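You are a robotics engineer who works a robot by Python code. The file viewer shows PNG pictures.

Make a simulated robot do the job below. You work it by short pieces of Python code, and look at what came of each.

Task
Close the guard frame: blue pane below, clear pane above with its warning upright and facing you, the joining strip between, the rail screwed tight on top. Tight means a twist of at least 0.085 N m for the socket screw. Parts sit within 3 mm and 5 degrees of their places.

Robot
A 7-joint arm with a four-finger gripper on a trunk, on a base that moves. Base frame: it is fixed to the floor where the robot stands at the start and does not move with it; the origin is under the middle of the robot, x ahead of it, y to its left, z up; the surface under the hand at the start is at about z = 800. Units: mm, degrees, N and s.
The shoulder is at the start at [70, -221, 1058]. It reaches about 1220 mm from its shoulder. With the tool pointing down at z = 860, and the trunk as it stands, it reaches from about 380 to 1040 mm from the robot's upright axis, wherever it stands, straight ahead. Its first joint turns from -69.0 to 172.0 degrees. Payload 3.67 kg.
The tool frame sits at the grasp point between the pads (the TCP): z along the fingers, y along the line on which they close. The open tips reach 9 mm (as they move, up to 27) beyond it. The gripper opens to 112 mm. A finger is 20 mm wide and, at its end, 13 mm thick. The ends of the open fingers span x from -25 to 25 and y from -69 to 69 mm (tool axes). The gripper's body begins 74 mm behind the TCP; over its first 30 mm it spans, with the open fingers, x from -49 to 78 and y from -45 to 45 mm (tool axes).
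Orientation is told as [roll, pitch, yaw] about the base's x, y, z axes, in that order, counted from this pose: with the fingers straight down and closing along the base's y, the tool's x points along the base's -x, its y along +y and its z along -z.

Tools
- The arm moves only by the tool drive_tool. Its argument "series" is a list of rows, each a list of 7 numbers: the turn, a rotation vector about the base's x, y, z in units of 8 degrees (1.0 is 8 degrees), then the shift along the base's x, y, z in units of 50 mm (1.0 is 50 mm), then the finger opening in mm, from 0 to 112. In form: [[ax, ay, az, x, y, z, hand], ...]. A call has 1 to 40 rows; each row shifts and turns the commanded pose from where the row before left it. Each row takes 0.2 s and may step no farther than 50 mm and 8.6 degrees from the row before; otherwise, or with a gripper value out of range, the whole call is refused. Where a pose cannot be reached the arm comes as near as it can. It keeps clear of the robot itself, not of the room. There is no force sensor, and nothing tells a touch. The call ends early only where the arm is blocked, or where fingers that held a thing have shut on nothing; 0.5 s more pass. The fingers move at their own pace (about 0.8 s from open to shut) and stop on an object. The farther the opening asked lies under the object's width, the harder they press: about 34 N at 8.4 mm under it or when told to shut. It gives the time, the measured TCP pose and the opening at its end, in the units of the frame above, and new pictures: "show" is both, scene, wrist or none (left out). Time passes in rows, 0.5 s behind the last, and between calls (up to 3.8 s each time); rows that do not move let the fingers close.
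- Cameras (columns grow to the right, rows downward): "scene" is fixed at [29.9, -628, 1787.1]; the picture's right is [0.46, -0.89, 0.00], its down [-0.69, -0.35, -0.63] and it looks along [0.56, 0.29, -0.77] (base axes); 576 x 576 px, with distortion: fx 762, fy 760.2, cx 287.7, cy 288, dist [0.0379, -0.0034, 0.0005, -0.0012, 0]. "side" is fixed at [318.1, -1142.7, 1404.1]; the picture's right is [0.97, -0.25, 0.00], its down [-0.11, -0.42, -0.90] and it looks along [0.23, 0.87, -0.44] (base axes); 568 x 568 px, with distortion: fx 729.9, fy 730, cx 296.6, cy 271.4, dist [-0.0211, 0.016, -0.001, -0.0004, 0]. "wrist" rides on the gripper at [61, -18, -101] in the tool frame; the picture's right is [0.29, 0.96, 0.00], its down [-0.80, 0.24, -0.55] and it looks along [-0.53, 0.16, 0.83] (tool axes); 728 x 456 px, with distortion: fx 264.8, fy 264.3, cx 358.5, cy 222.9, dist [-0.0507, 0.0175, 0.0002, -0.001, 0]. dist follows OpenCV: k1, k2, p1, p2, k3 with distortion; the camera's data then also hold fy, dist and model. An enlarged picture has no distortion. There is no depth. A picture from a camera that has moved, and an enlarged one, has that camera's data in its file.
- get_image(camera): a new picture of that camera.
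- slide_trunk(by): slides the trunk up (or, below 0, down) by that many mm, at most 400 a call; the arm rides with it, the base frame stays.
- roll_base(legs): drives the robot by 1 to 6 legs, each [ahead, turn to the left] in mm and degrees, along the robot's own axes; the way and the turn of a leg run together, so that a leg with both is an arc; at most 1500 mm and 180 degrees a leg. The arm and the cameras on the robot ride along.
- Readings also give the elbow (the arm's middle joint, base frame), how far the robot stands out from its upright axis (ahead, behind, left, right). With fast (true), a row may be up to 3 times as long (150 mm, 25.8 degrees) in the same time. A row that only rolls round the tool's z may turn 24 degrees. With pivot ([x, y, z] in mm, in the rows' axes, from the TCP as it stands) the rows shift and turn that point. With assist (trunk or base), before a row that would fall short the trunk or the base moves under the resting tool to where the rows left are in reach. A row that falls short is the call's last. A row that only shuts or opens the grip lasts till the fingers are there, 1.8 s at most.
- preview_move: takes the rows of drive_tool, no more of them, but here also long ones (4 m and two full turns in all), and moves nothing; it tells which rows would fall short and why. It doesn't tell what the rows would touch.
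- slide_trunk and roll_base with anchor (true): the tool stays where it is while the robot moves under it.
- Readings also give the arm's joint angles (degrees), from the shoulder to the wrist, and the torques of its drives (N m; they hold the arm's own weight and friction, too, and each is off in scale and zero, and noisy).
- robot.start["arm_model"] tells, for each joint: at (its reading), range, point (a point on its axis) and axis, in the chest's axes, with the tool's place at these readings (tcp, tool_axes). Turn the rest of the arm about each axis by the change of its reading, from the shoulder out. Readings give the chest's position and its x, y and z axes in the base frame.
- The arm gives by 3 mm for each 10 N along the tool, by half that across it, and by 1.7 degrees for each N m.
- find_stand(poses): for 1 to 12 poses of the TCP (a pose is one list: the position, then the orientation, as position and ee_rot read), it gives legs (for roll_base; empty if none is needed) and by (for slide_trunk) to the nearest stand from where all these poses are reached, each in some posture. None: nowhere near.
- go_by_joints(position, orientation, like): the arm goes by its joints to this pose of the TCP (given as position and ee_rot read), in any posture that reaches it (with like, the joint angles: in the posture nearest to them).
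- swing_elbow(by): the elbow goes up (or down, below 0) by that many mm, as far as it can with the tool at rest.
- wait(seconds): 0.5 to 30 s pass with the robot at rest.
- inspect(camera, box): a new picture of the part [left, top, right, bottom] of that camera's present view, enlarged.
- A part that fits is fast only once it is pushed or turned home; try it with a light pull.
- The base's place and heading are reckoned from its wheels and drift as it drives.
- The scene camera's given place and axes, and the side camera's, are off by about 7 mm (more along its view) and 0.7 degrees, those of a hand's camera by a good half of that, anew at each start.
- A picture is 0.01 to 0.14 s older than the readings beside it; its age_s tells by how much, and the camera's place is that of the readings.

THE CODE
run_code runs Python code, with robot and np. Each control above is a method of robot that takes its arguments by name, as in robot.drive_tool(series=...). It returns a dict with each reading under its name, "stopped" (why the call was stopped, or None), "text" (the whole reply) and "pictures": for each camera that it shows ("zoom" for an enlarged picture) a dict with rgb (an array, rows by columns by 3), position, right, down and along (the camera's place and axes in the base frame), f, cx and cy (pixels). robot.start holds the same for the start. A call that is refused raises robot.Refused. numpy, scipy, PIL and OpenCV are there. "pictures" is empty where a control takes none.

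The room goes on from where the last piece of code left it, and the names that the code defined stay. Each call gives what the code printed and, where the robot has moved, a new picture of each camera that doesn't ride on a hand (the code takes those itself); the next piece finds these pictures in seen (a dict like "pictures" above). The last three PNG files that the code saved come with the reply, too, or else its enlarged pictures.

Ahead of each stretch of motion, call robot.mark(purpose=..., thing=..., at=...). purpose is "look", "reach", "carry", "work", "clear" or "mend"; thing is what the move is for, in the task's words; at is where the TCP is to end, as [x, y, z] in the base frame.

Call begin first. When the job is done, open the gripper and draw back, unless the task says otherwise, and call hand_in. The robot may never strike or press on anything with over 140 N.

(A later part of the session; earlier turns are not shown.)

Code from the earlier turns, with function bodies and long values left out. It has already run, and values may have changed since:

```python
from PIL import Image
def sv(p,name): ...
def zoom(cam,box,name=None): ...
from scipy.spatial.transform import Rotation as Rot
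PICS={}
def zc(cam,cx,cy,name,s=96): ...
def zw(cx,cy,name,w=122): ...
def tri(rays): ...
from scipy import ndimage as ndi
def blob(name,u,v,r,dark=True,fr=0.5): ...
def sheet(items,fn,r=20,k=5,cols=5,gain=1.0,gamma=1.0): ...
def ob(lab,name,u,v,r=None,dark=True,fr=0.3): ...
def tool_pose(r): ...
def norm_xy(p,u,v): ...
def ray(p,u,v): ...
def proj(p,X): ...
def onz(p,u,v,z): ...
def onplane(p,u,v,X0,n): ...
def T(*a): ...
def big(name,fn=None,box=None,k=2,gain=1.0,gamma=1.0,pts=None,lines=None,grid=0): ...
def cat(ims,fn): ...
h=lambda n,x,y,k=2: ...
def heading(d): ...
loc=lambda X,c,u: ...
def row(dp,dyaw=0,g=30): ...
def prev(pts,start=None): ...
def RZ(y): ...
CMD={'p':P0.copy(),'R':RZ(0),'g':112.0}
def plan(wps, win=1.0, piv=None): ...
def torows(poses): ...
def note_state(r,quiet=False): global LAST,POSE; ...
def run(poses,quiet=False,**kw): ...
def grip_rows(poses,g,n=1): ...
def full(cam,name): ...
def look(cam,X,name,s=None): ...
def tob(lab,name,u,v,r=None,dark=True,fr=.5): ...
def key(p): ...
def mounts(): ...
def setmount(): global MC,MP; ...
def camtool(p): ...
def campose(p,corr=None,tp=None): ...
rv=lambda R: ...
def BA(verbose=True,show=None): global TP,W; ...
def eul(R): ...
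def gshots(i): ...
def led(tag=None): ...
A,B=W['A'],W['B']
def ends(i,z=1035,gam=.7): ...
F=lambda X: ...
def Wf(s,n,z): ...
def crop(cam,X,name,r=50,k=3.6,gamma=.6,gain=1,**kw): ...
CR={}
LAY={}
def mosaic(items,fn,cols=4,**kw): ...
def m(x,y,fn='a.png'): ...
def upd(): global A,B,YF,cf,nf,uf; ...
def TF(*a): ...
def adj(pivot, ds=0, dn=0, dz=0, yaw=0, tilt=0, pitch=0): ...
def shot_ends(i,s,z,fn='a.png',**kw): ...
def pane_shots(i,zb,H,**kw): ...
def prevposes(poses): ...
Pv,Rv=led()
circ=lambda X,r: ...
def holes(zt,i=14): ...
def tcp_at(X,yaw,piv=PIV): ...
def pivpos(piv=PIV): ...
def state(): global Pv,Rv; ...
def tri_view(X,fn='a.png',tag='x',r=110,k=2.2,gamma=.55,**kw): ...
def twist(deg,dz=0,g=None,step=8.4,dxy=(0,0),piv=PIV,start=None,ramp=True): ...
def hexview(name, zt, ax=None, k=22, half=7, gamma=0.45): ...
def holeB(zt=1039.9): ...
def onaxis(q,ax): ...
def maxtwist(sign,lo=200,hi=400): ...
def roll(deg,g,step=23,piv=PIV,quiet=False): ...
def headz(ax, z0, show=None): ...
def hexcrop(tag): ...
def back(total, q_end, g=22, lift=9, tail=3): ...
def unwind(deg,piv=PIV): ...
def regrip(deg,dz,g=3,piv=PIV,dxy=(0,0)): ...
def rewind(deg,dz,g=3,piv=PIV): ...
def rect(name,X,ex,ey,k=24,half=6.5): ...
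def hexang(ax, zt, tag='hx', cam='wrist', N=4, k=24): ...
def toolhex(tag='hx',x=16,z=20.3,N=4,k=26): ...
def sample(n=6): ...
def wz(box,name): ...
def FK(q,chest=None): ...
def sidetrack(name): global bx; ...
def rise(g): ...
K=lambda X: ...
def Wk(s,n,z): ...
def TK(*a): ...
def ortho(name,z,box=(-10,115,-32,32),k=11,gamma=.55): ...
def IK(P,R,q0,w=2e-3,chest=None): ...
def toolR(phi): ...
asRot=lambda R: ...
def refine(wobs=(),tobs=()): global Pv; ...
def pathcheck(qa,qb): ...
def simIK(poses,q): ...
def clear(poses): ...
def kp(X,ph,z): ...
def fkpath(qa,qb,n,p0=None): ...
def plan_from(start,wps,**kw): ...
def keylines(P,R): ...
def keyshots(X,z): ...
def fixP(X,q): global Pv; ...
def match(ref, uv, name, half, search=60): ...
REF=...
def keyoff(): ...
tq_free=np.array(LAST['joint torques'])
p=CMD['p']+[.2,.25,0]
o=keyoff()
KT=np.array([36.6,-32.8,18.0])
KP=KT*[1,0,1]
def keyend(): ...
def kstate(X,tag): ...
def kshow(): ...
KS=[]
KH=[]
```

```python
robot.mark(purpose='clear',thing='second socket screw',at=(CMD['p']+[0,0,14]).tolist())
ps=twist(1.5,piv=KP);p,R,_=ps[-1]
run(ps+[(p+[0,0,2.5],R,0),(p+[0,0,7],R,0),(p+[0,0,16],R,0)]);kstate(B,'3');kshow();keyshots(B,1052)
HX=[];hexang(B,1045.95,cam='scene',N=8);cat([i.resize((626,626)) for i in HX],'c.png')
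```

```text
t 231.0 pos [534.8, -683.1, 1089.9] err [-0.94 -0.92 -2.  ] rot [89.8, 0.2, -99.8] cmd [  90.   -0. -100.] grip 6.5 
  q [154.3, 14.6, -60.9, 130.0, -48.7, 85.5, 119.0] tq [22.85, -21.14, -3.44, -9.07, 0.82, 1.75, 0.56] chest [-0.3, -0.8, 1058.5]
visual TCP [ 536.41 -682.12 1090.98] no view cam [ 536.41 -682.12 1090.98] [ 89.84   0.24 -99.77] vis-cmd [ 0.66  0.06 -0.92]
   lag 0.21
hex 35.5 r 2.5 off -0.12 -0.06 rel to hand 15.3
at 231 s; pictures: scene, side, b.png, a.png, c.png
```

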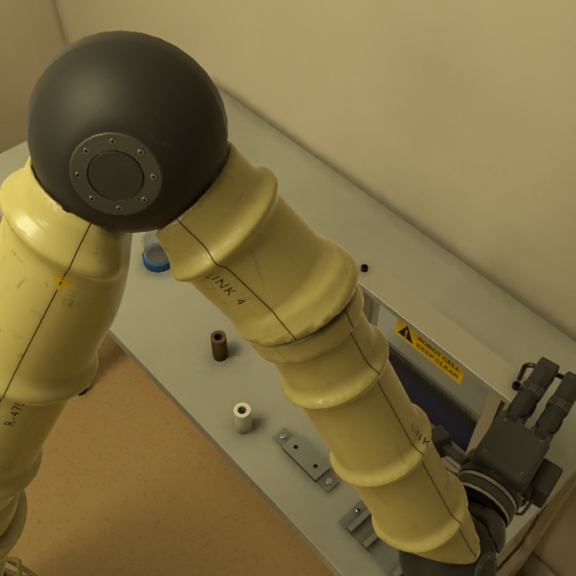

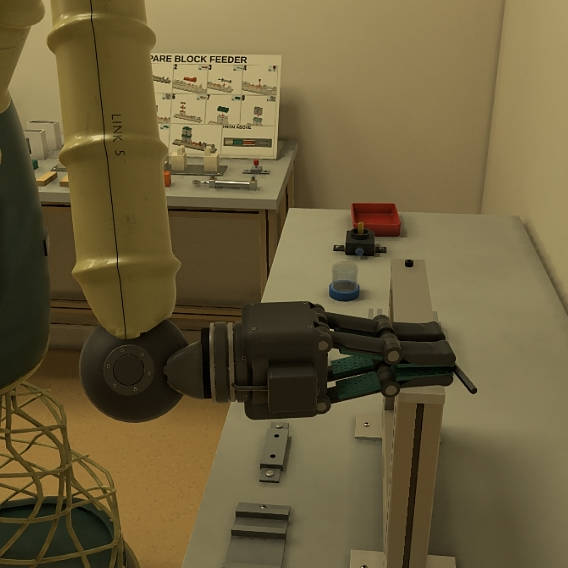

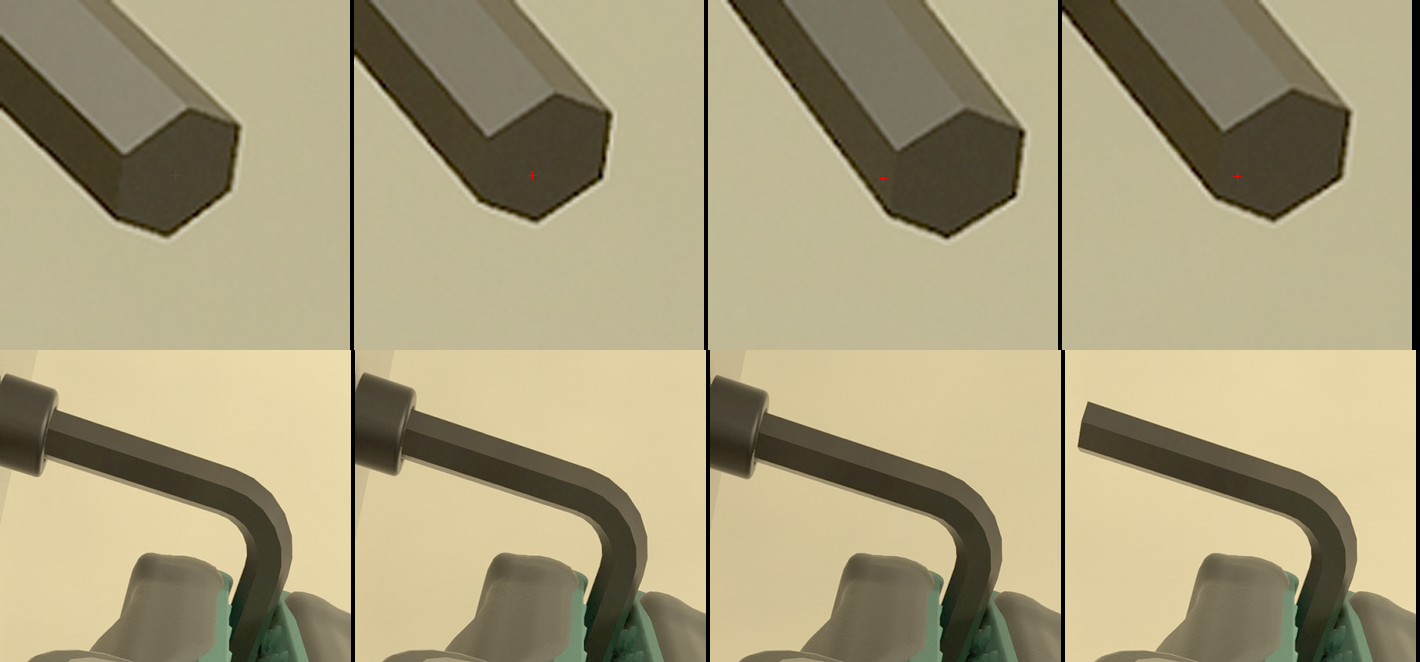

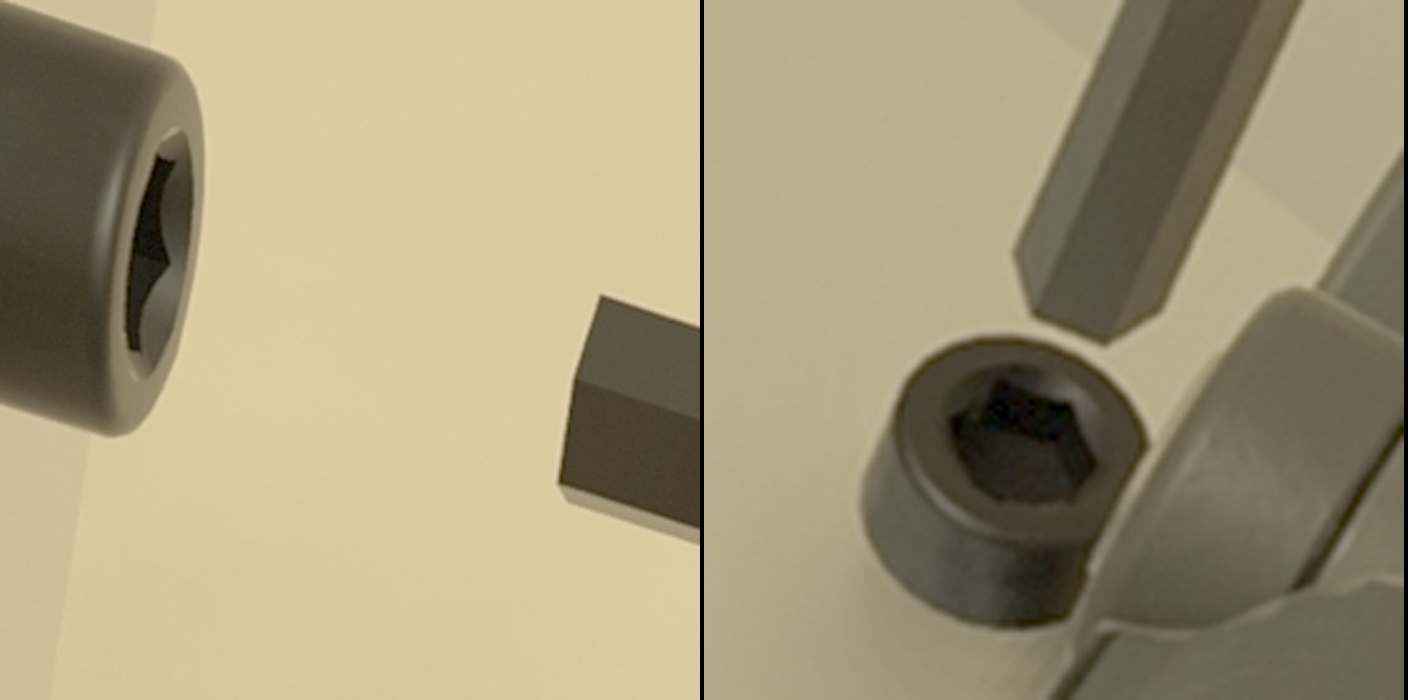

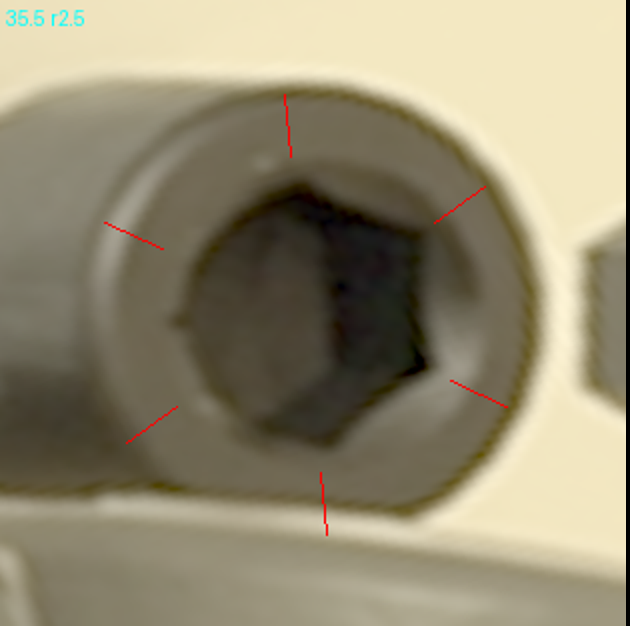

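```python
fixP(REF['H'],m(159,254));tipw,e=T(m(584.5,400),m(1087,282));print(tipw-REF['H'],e,Rv.T@(tipw-Pv))
ke=onz('ke3',CR['ke3'][0]+(1282-1062)/3.5-.5,CR['ke3'][1]+155/3.5-.5,tipw[2]+32.6);AL=heading(ke-tipw)-(eul(Rv)[2]);print('AL',AL)
KT=np.array([36.6,-32.8,17.5]);KP=KT*[1,0,1];PHA=-134+90-AL-.5;print(PHA)
robot.mark(purpose='carry',thing='hex key',at=kp(A,PHA,1042.2)[0].tolist())
wp=lambda X,ph,z,v:(kp(X,ph,z)[0],kp(X,ph,z)[1],0,v)
ps=plan([wp(Wf(-105,8,0),-14,1078,30),wp(Wf(10,35,0),-42,1082,40),wp(A,PHA,1078,35),wp(A,PHA,1052,10)])
r=robot.preview_move(series=torows(ps+[kp(A,PHA,1042),kp(A,PHA-20,1042)]));print(r['text']);clear(ps);assert 'every row' in r['text']
run(ps);state();print(LAST['elbow']);keyshots(A,1049)
look('scene',np.r_[A[:2],1065],'x1');look('side',np.r_[A[:2],1065],'x2');cat([big(n,k=1.3,gamma=.7,lines=keylines(Pv,Rv)) for n in('x1','x2')],'b.png')
```

```text
[-0.91  0.16 11.96] [0.06, 0.06] [ 36.74 -32.63  16.1 ]
AL 9.858910805207188
-54.35891080520719
every row is in reach
clearance [22.0, 32.0, 33.0, 35.0, 37.0, 35.0, 33.0, 32.0, 28.0, 19.0, 10.0, 5.0] lowest 1039.7999999999997
t 234.3 pos [601.9, -431.4, 1084.1] err [ 0.03  0.12 -0.7 ] rot [90.0, 0.0, -144.2] cmd [  90.      0.   -144.36] grip 6.5 
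  q [157.6, -9.0, -9.0, 141.1, 52.1, 69.8, 83.8] tq [28.87, 1.74, -5.05, -7.53, -0.41, 1.99, 0.49] chest [-0.5, -0.8, 1058.1]
visual TCP [ 601.01 -432.17 1082.79] no view cam [ 601.01 -432.17 1082.79] [  90.08    0.15 -144.09] vis-cmd [-0.86 -0.65 -2.01]
[297.6, -148.7, 1520.3]
at 234 s; pictures: scene, side, a.png, b.png
```

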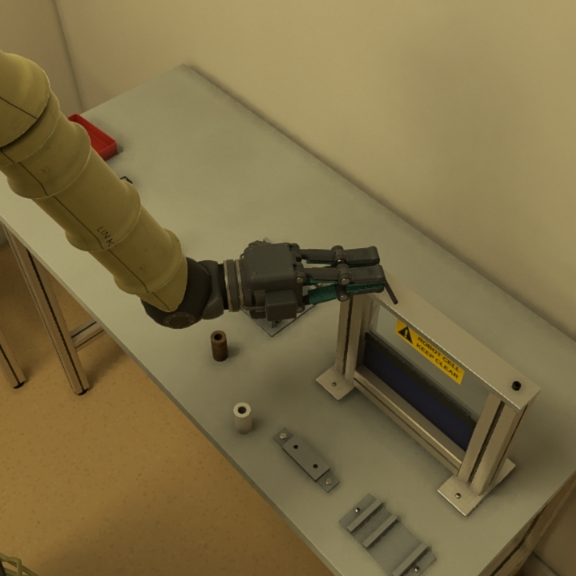

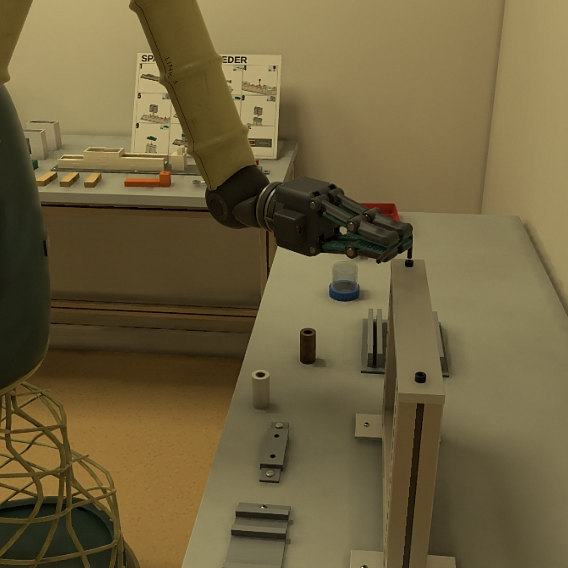

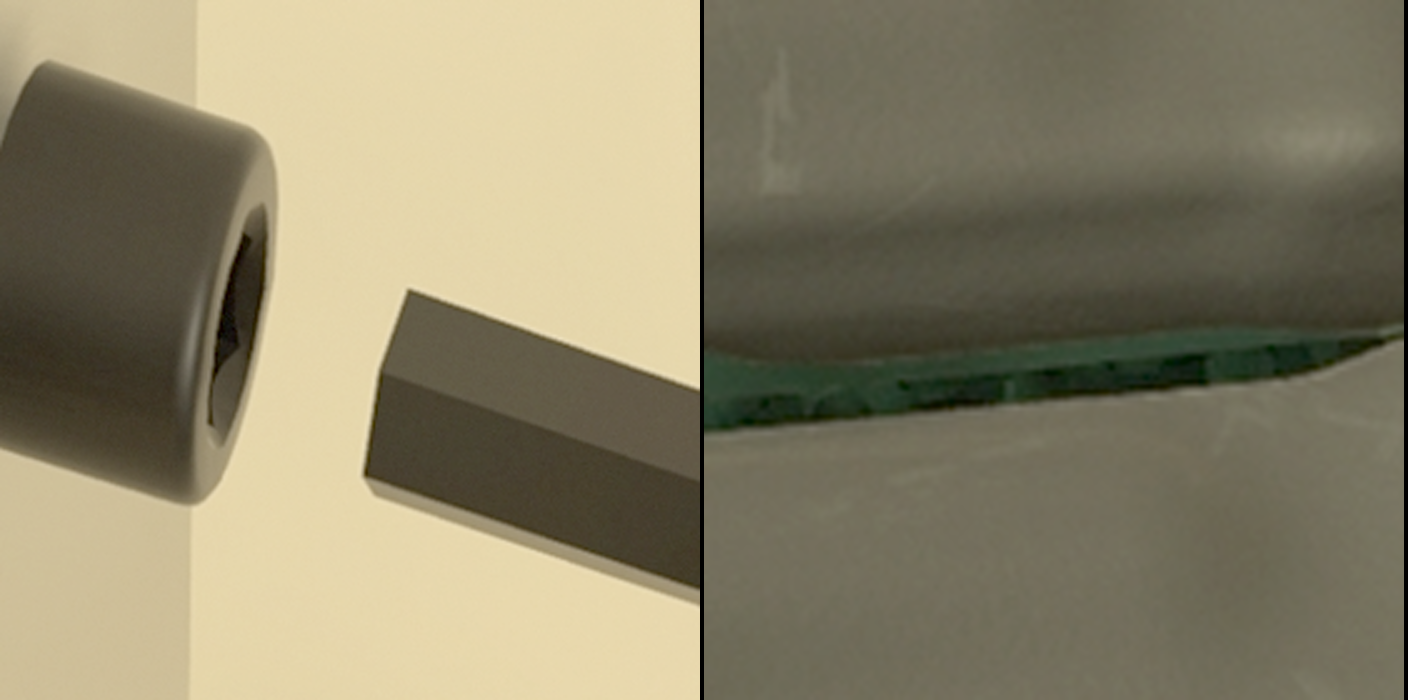

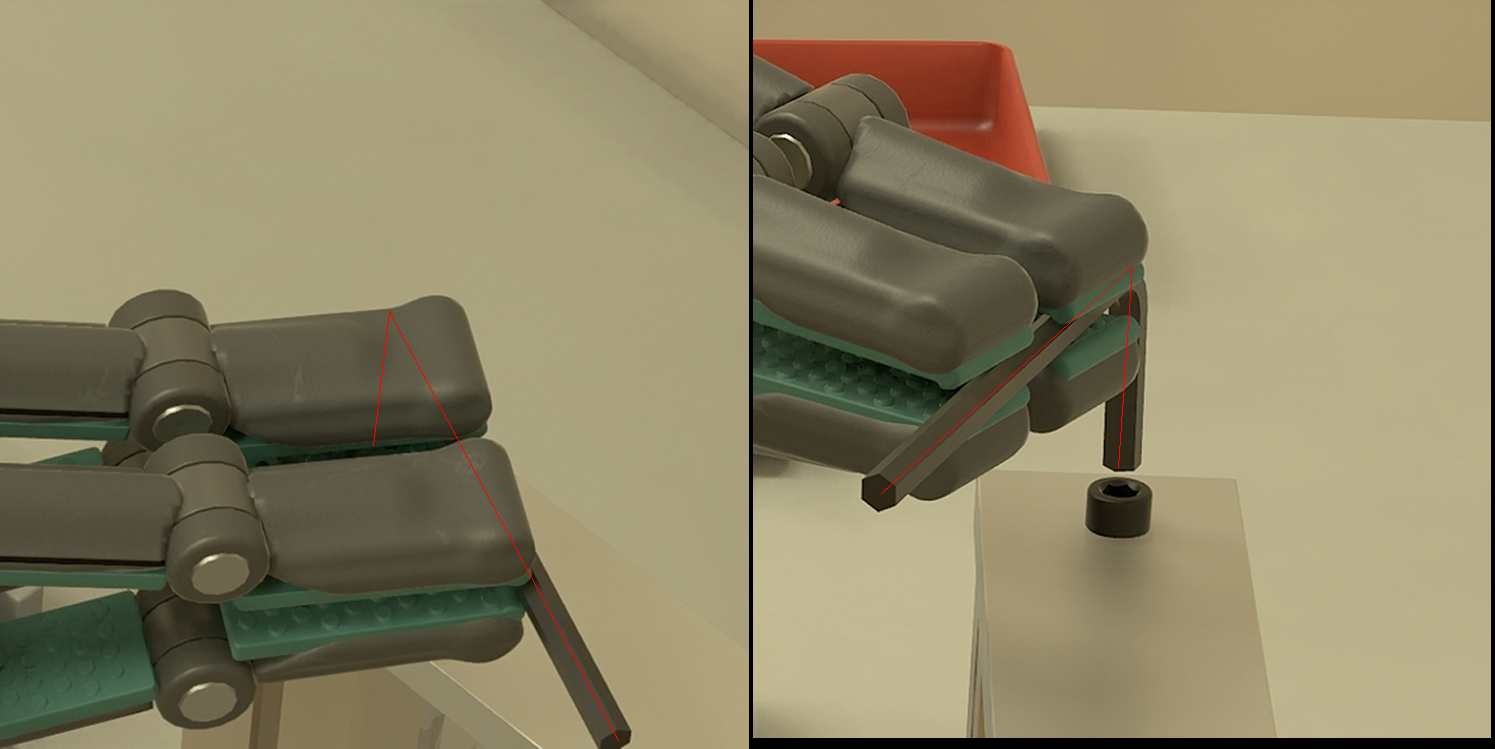

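```python
def keyshots(X,z):
    look('wrist',np.r_[X[:2],z],'wk');look('side',np.r_[X[:2],z],'sck')
    u,v=proj('wk',np.r_[X[:2],z]).astype(int);u=np.clip(u,140,588);v=np.clip(v,140,313);i1=big('wk',box=(u-140,v-140,u+140,v+140),k=2.5,gamma=.55);CR['wk']=(u-140,v-140,2.5)
    u,v=proj('sck',np.r_[X[:2],z]).astype(int);i2=big('sck',box=(u-70,v-70,u+70,v+70),k=5,gamma=.55);CR['sck']=(u-70,v-70,5)
    cat([i1,i2],'a.png');LAY['a.png']=(704,2,['wk','sck'])
keyshots(A,1049)
```

```text
at 234 s; pictures: a.png
```

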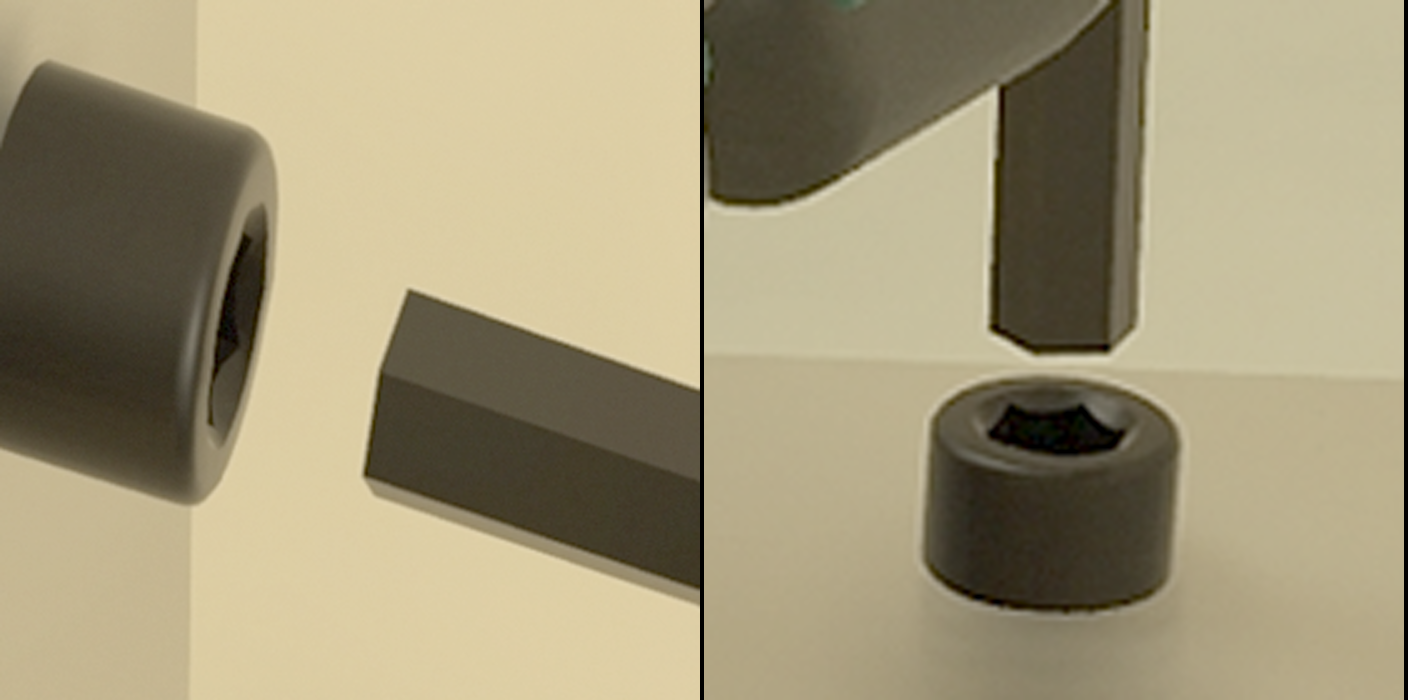

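```python
HAt=onaxis(m(1055.5,422.5),A);print(HAt-A)
fixP(HAt,m(238,323));tipw,e=T(m(392,394),m(1063.5,326));o=tipw-HAt;print('tip',o,e,Rv.T@(tipw-Pv))
REF=dict(w=PICS['wk'],s=PICS['sck'],wp=m(65,270)[1:],sp=m(1010,60)[1:],head=m(238,323),tipw=m(392,394),tips=m(1063.5,326),H=HAt,X=A)
assert np.linalg.norm(o[:2])<1.5
run(plan([(CMD['p']+[-.75*o[0],-.75*o[1],-o[2]+.9],None,0,3)],win=.5),quiet=True);o=keyoff()
```

```text
[ 0.03 -0.01 15.86]
tip [-0.26 -0.59  4.41] [0.06, 0.06] [ 36.83 -32.61  17.87]
visual TCP [ 601.71 -431.11 1080.57] no view cam [ 601.71 -431.11 1080.57] [  90.02    0.26 -144.13] vis-cmd [-0.36 -0.04 -0.72]
tip offset [0.1  1.14 1.35] [0.18, 0.18] 0.98 0.98
at 235 s; pictures: scene, side, a.png
```

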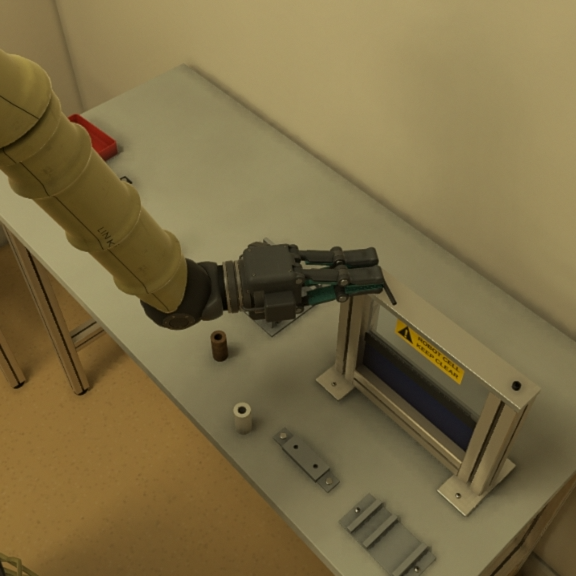

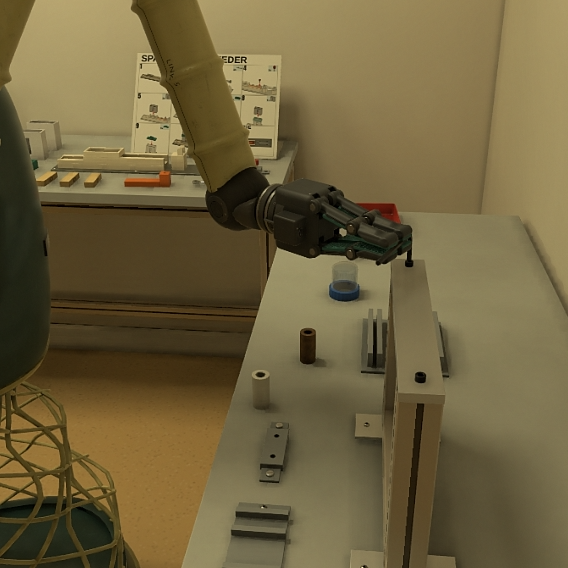

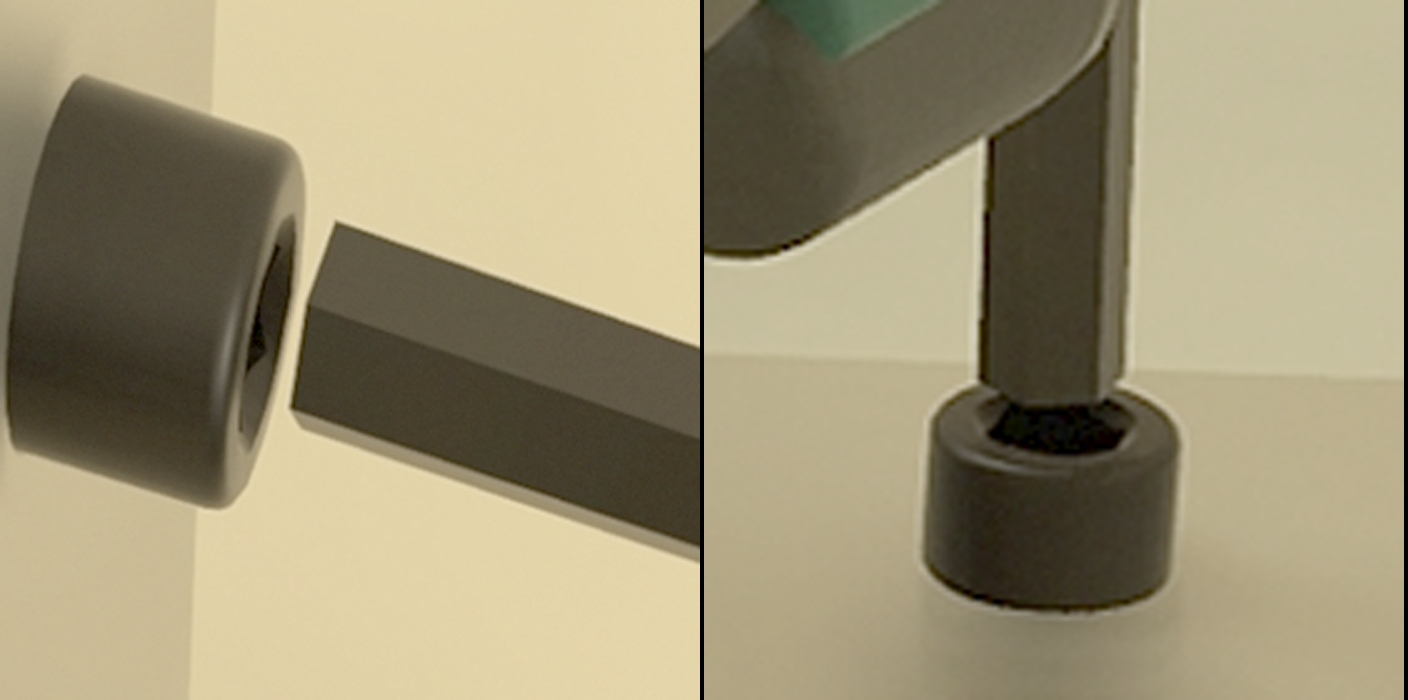

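```python
run([(CMD['p']+[-.05,-.6,-.5],CMD['R'],0)],quiet=True);o=keyoff()
```

```text
visual TCP [ 601.78 -431.67 1079.38] no view cam [ 601.78 -431.67 1079.38] [  90.07    0.14 -144.1 ] vis-cmd [-0.23  0.   -1.41]
tip offset [-0.39  0.1   0.57] [0.15, 0.15] 0.99 1.0
at 236 s; pictures: scene, side, a.png
```

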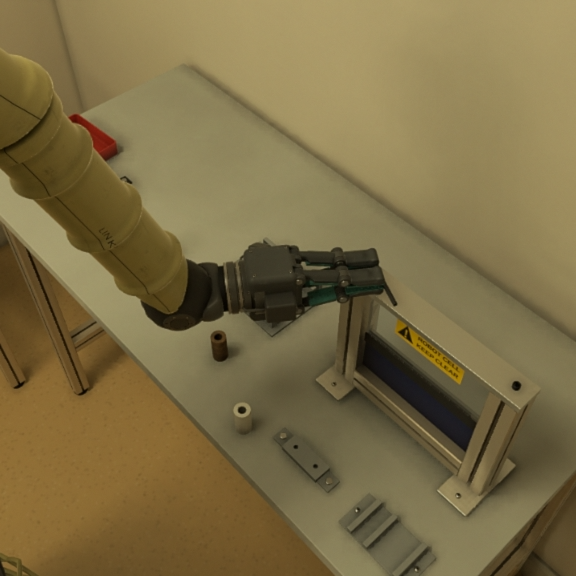

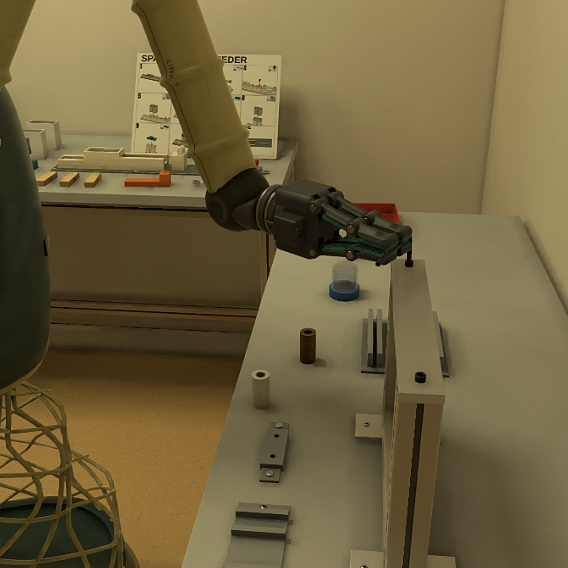

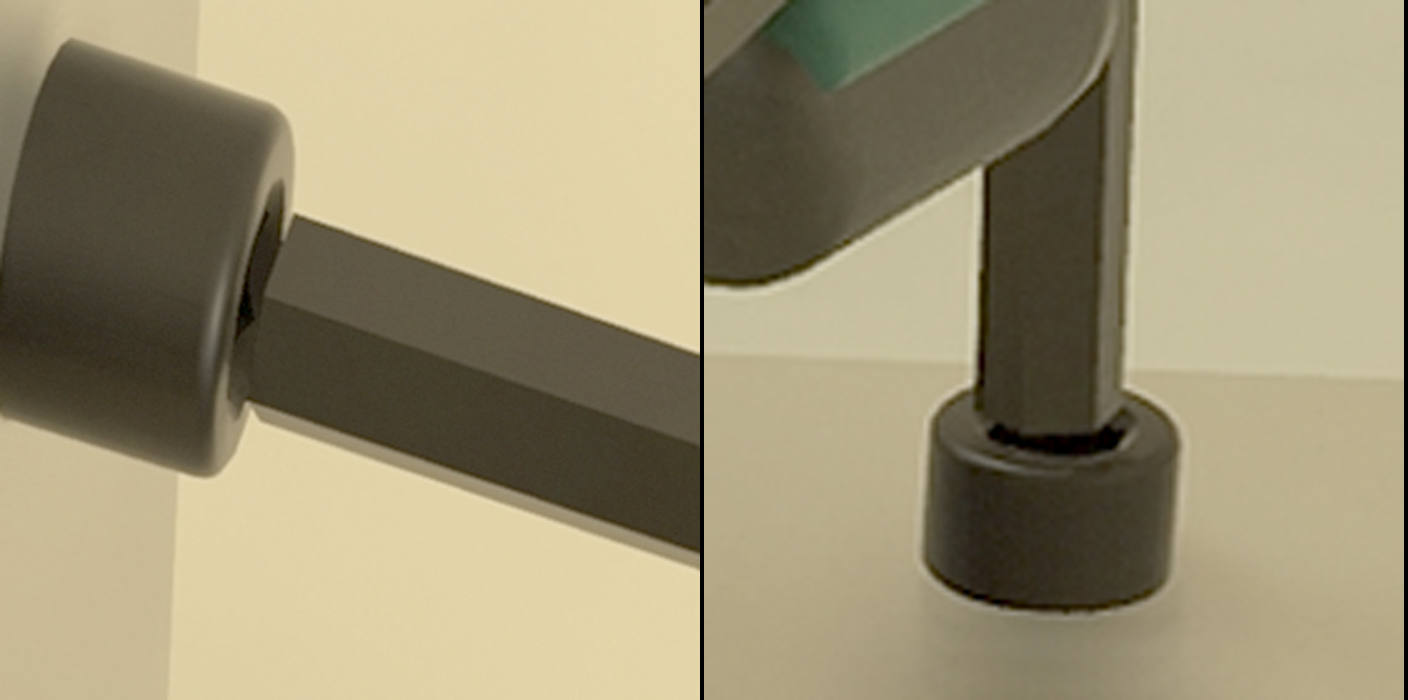

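```python
p=CMD['p']+[.3,-.12,0]
run([(p-[0,0,1.1],CMD['R'],0),(p-[0,0,2.6],CMD['R'],0)]);o=keyoff()
if o[2]<-1.6:
    run([(CMD['p']+[0,0,-3.7-o[2]],CMD['R'],0)]);o=keyoff()
```

```text
t 236.8 pos [602.0, -431.4, 1075.7] err [-0.31  0.39 -2.49] rot [90.0, 0.0, -144.1] cmd [  90.      0.   -144.36] grip 6.5 
  q [156.7, -8.9, -9.0, 141.1, 52.0, 70.5, 84.6] tq [29.12, 2.31, -4.72, -7.35, -0.28, 1.72, 0.61] chest [-0.4, -0.4, 1058.1]
visual TCP [ 602.91 -433.16 1076.22] no view cam [ 602.91 -433.16 1076.22] [  90.1     0.15 -144.03] vis-cmd [ 0.6  -1.36 -1.97]
tip offset [ 0.04  0.08 -2.55] [0.22, 0.22] 0.98 0.99
t 237.3 pos [601.7, -431.1, 1075.6] err [-0.61  0.69 -1.44] rot [90.1, 0.0, -144.2] cmd [  90.      0.   -144.36] grip 6.5 
  q [156.6, -9.0, -8.9, 141.1, 52.1, 70.6, 84.6] tq [28.11, 2.19, -4.45, -6.63, -0.2, 1.95, 0.53] chest [-0.5, -0.5, 1058.1]
visual TCP [ 602.63 -432.85 1076.13] no view cam [ 602.63 -432.85 1076.13] [  90.17    0.17 -144.11] vis-cmd [ 0.32 -1.06 -0.92]
tip offset [-0.03 -0.02 -2.73] [0.2, 0.2] 0.98 0.99
at 237 s; pictures: scene, side, a.png
```

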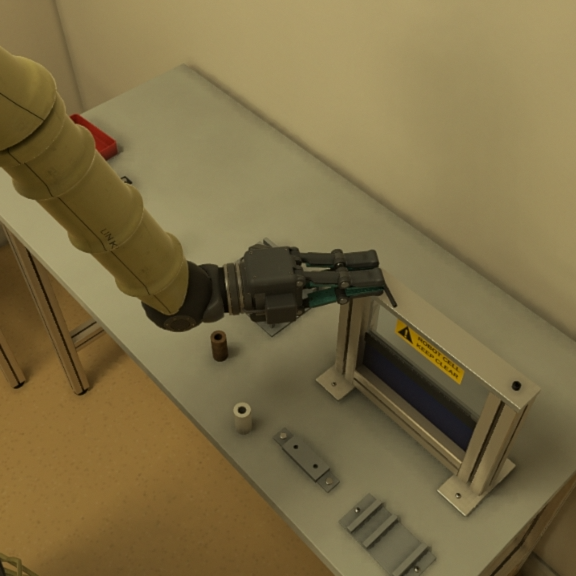

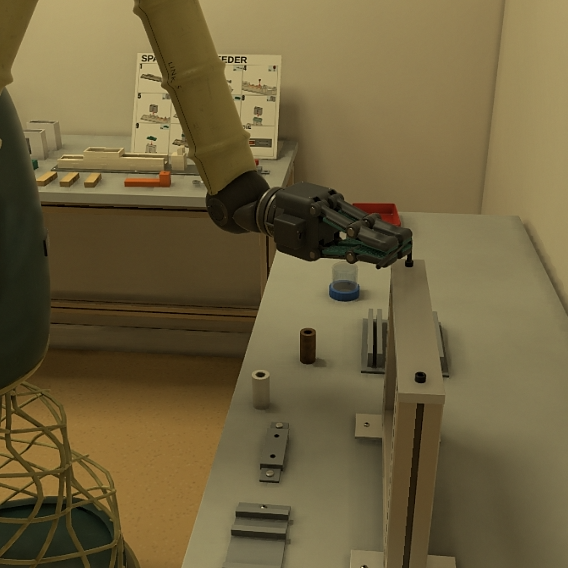

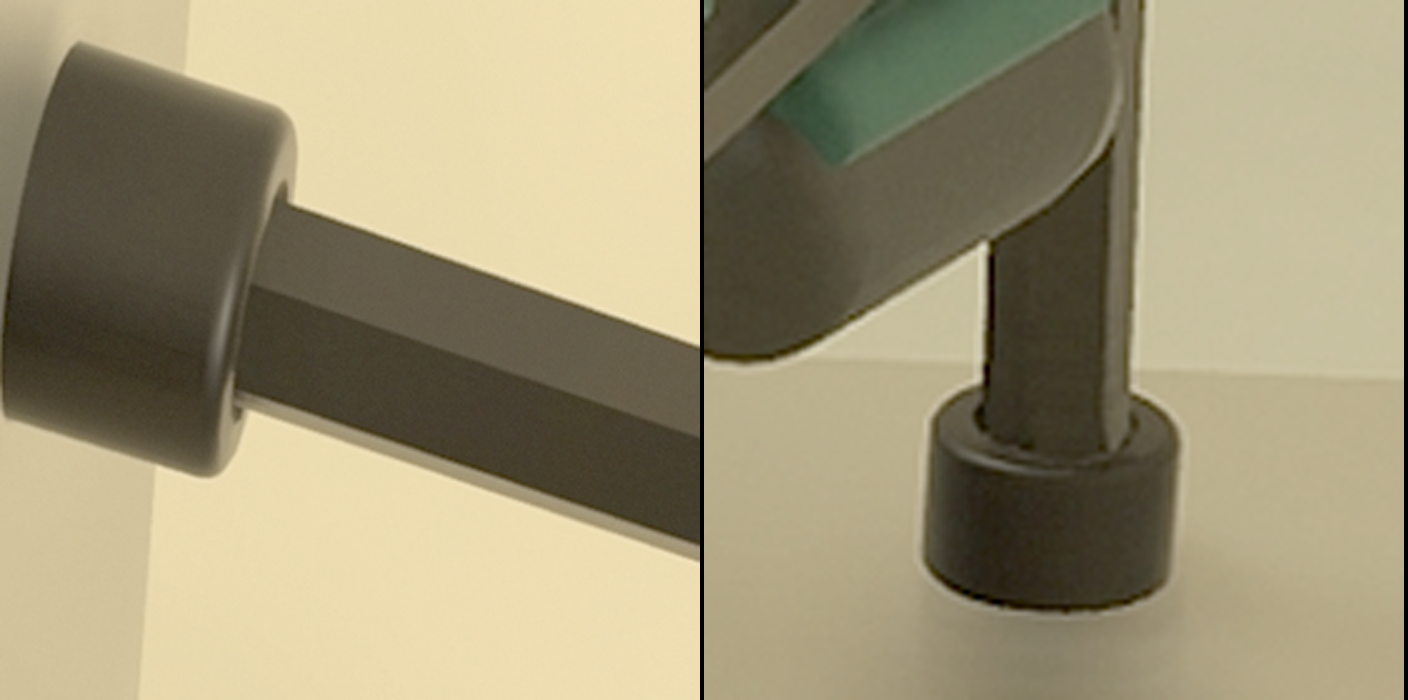

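```python
def kstate(X,tag):
    state();e=keyend();wz([300,70,460,170],'kh_'+tag)
    ke=np.r_[X[:2],e[2]]+92.4*Rv@[-np.cos(np.radians(AL)),0,np.sin(np.radians(AL))]
    KS.append(crop('side',ke,'ke'+tag,r=50,k=3.5,pts=[ke]));KH.append(big('kh_'+tag,box=(0,50,450,450),k=.78,gamma=.6))
    print('   lag',round(eul(Rv)[2]-CMD['R'].as_euler('xyz',degrees=True)[2],2))
KS=[];KH=[];kstate(A,'0');KP=np.array([36.8,0,17.3])
robot.mark(purpose='work',thing='first socket screw, with the hex key',at=kp(A,PHA-10,1042.5)[0].tolist())
for i,d in((1,5.5),(2,3)):
    run(twist(-d,piv=KP,step=2.8));kstate(A,str(i))
kshow();keyshots(A,1049)
```

```text
visual TCP [ 602.63 -432.85 1076.13] no view cam [ 602.63 -432.85 1076.13] [  90.17    0.17 -144.11] vis-cmd [ 0.32 -1.06 -0.92]
   lag 0.2
t 238.1 pos [600.9, -428.9, 1075.0] err [-0.89 -0.97 -2.04] rot [90.0, 0.3, -149.8] cmd [  90.      0.   -149.86] grip 6.5 
  q [155.9, -10.7, -7.4, 139.0, 60.7, 70.1, 81.4] tq [29.47, 4.49, -4.38, -6.64, -0.48, 1.54, 0.56] chest [-0.5, -0.6, 1058.2]
visual TCP [ 602.   -427.46 1075.01] no view cam [ 602.   -427.46 1075.01] [  90.02    0.21 -149.68] vis-cmd [ 0.21  0.46 -2.03]
   lag 0.12
t 238.7 pos [600.9, -425.8, 1075.8] err [-0.76  0.   -1.24] rot [90.0, -0.1, -152.4] cmd [  90.      0.   -152.86] grip 6.5 
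  q [155.7, -9.8, -5.9, 137.9, 64.6, 71.6, 78.7] tq [28.84, 3.58, -4.69, -6.3, 0.07, 1.41, 0.39] chest [-0.3, -0.8, 1058.6]
visual TCP [ 602.58 -424.98 1075.07] no view cam [ 602.58 -424.98 1075.07] [  90.13   -0.03 -152.34] vis-cmd [ 0.92  0.83 -1.98]
   lag 0.49
at 239 s; pictures: scene, side, b.png, a.png
```

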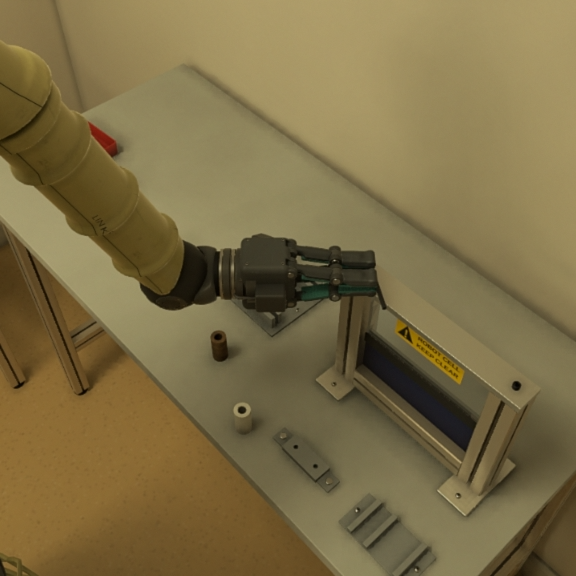

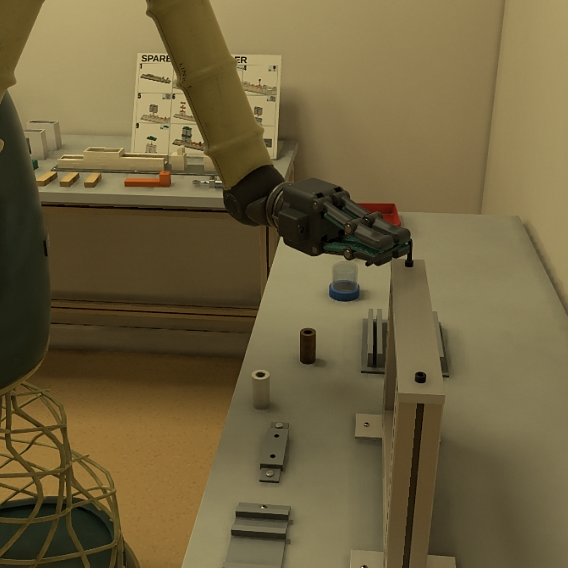

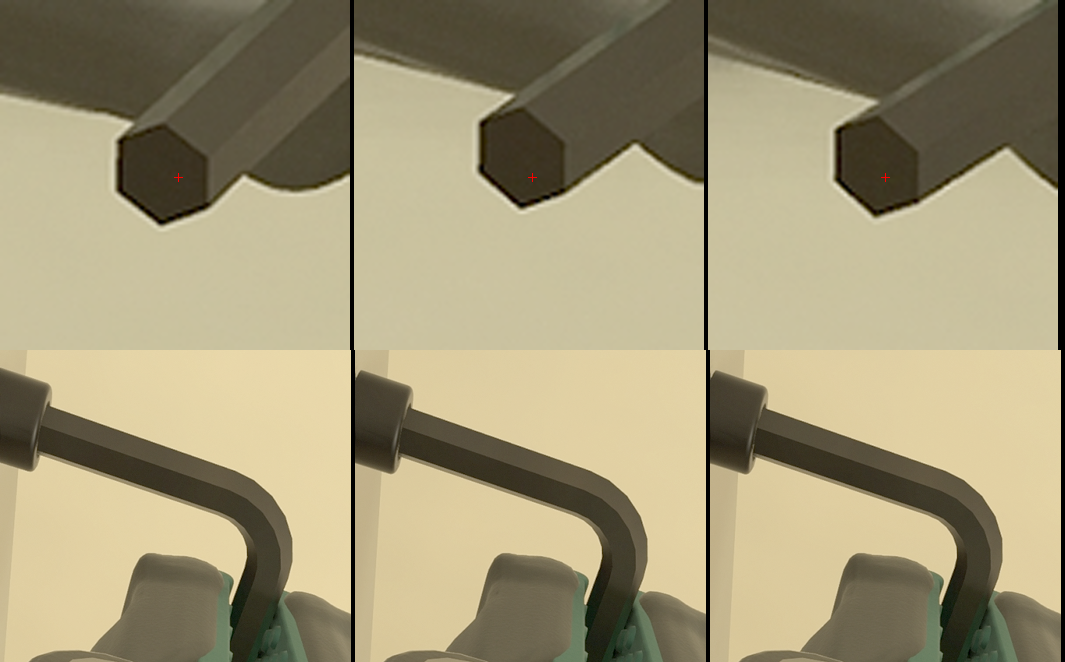

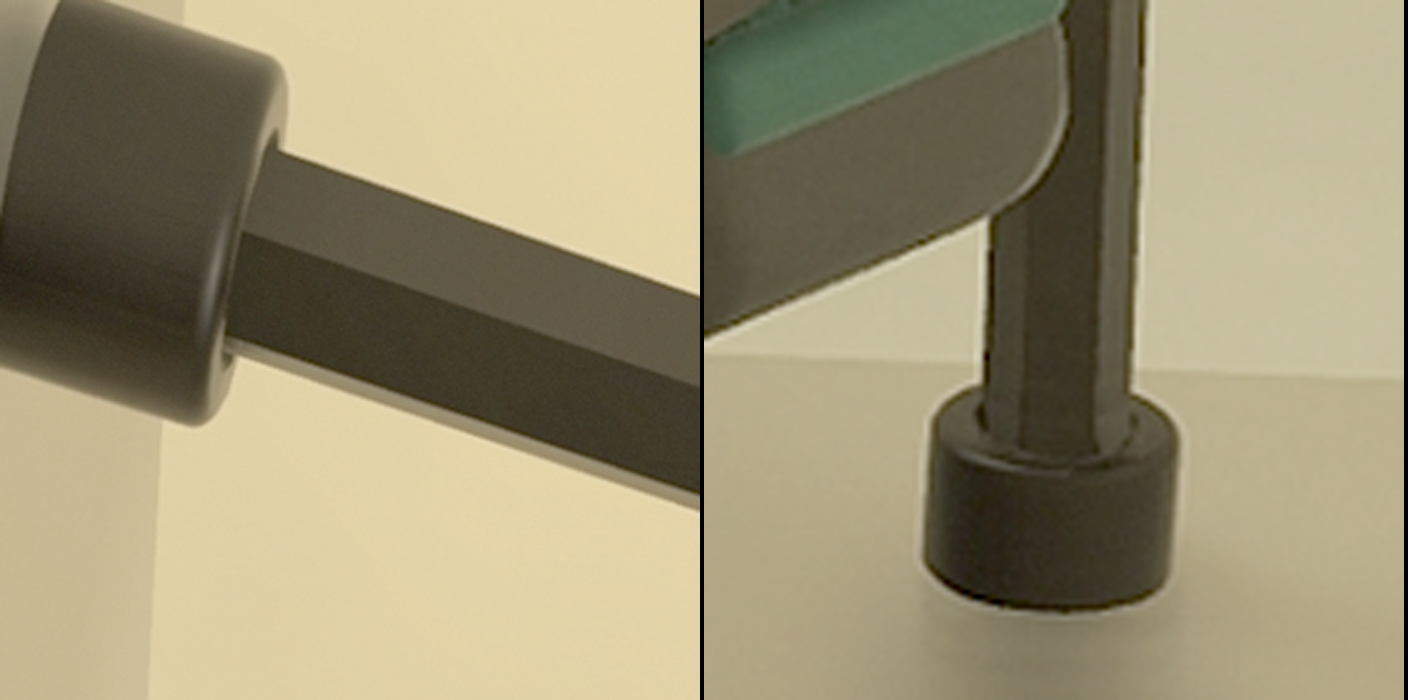

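```python
run(twist(-2.5,piv=KP,step=1.3));kstate(A,'3');kshow()
```

```text
t 239.4 pos [601.9, -424.7, 1075.2] err [ 0.26 -0.67 -1.84] rot [90.0, 0.0, -155.1] cmd [  90.      0.   -155.36] grip 6.5 
  q [155.3, -10.2, -5.3, 136.8, 68.5, 71.9, 77.0] tq [29.1, 4.24, -3.97, -5.63, -0.19, 1.71, 0.68] chest [-0.3, -0.3, 1058.5]
visual TCP [ 601.94 -424.14 1075.86] no view cam [ 601.94 -424.14 1075.86] [  89.99   -0.07 -155.  ] vis-cmd [ 0.31 -0.11 -1.19]
   lag 0.31
at 239 s; pictures: scene, side, b.png
```

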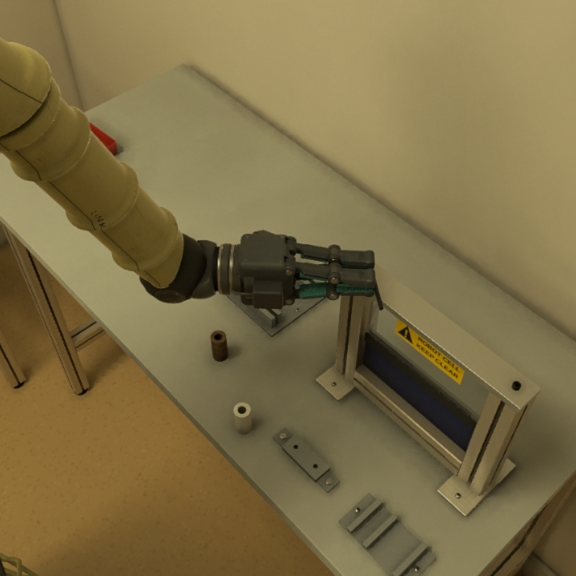

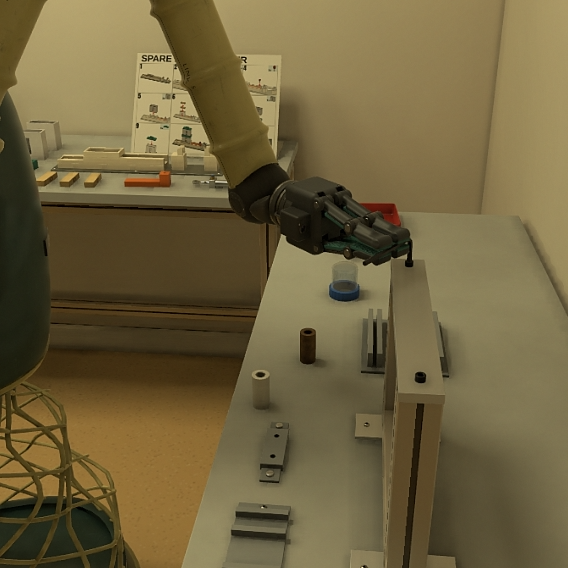

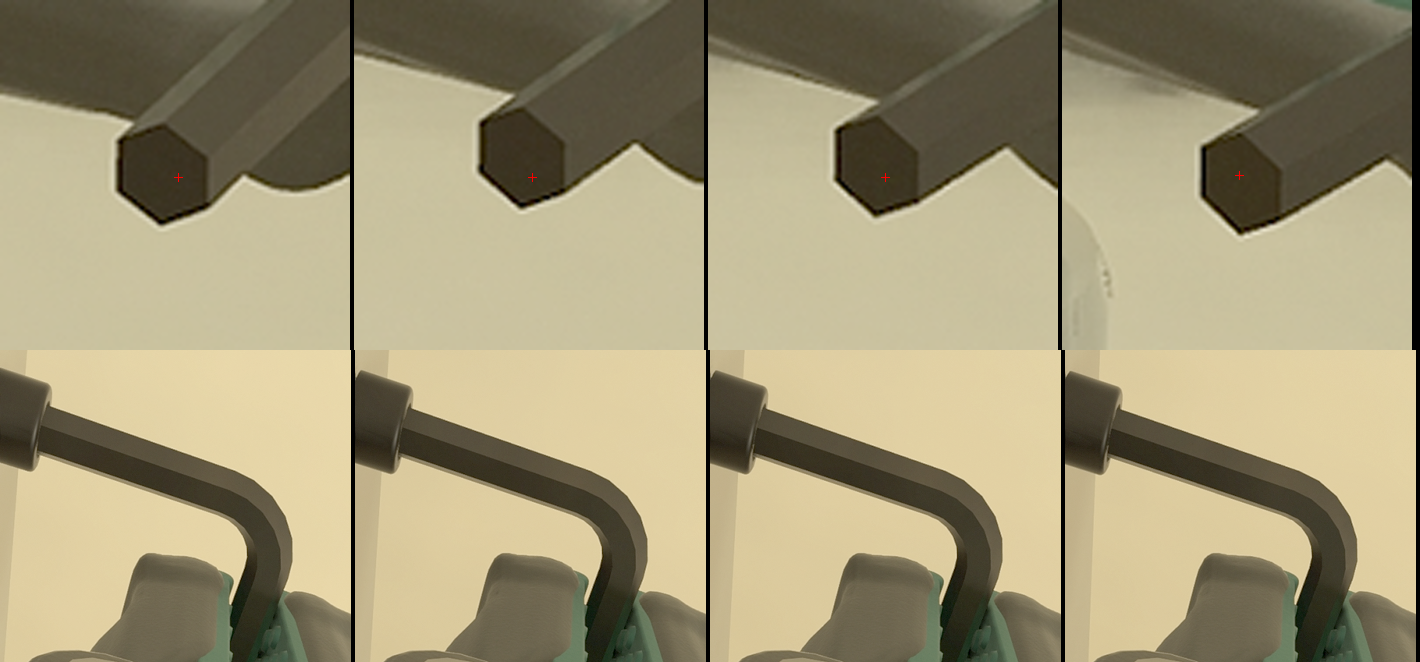

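```python
def kangle(tag):
    # heading of the long leg, from its free end's edges in the scene camera
    d=Rv@[-np.cos(np.radians(AL+1)),0,np.sin(np.radians(AL+1))];d[2]=0;d/=np.linalg.norm(d);n=np.array([-d[1],d[0],0]);X=np.r_[A[:2],Pv[2]]
    look('scene',X+80*d,'ka'+tag);g=PICS['ka'+tag]['rgb'].astype(float).mean(2);ss=np.arange(72,88,.5);tt=np.arange(-7,7,.05);c=[]
    for s in ss:
        uv=proj('ka'+tag,X+s*d+tt[:,None]*n);v=ndi.map_coordinates(g,[uv[:,1],uv[:,0]],order=1);k=tt[v<v.min()+.55*(min(v[0],v[-1])-v.min())];c.append((k.min()+k.max())/2)
    f=np.polyfit(ss,c,1);print('key heading',round(heading(d)+np.degrees(np.polyval(f,80)/80),2),'slope',round(heading(d)+np.degrees(f[0]),2),'hand',round(eul(Rv)[2],2))
kangle('3')
run(twist(-3,piv=KP,step=1.5));kstate(A,'4');kangle('4');kshow()
cat([big('ka3',box=(150,100,430,400),k=2.4,gamma=.7),big('ka4',box=(150,100,430,400),k=2.4,gamma=.7)],'a.png')
```

```text
key heading -145.47 slope -144.8 hand -155.05
t 240.3 pos [601.2, -422.2, 1076.2] err [-0.51 -0.3  -0.84] rot [89.9, 0.3, -158.0] cmd [  90.      0.   -158.36] grip 6.5 
  q [154.9, -10.7, -4.7, 135.4, 72.6, 72.3, 75.3] tq [28.98, 3.63, -2.97, -5.53, 0.03, 1.73, 0.63] chest [-0.3, -0.6, 1058.5]
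visual TCP [ 601.81 -421.56 1076.07] no view cam [ 601.81 -421.56 1076.07] [  89.95    0.15 -157.93] vis-cmd [ 0.1   0.34 -0.98]
   lag 0.39
key heading -148.32 slope -147.14 hand -157.97
at 240 s; pictures: scene, side, b.png, a.png
```

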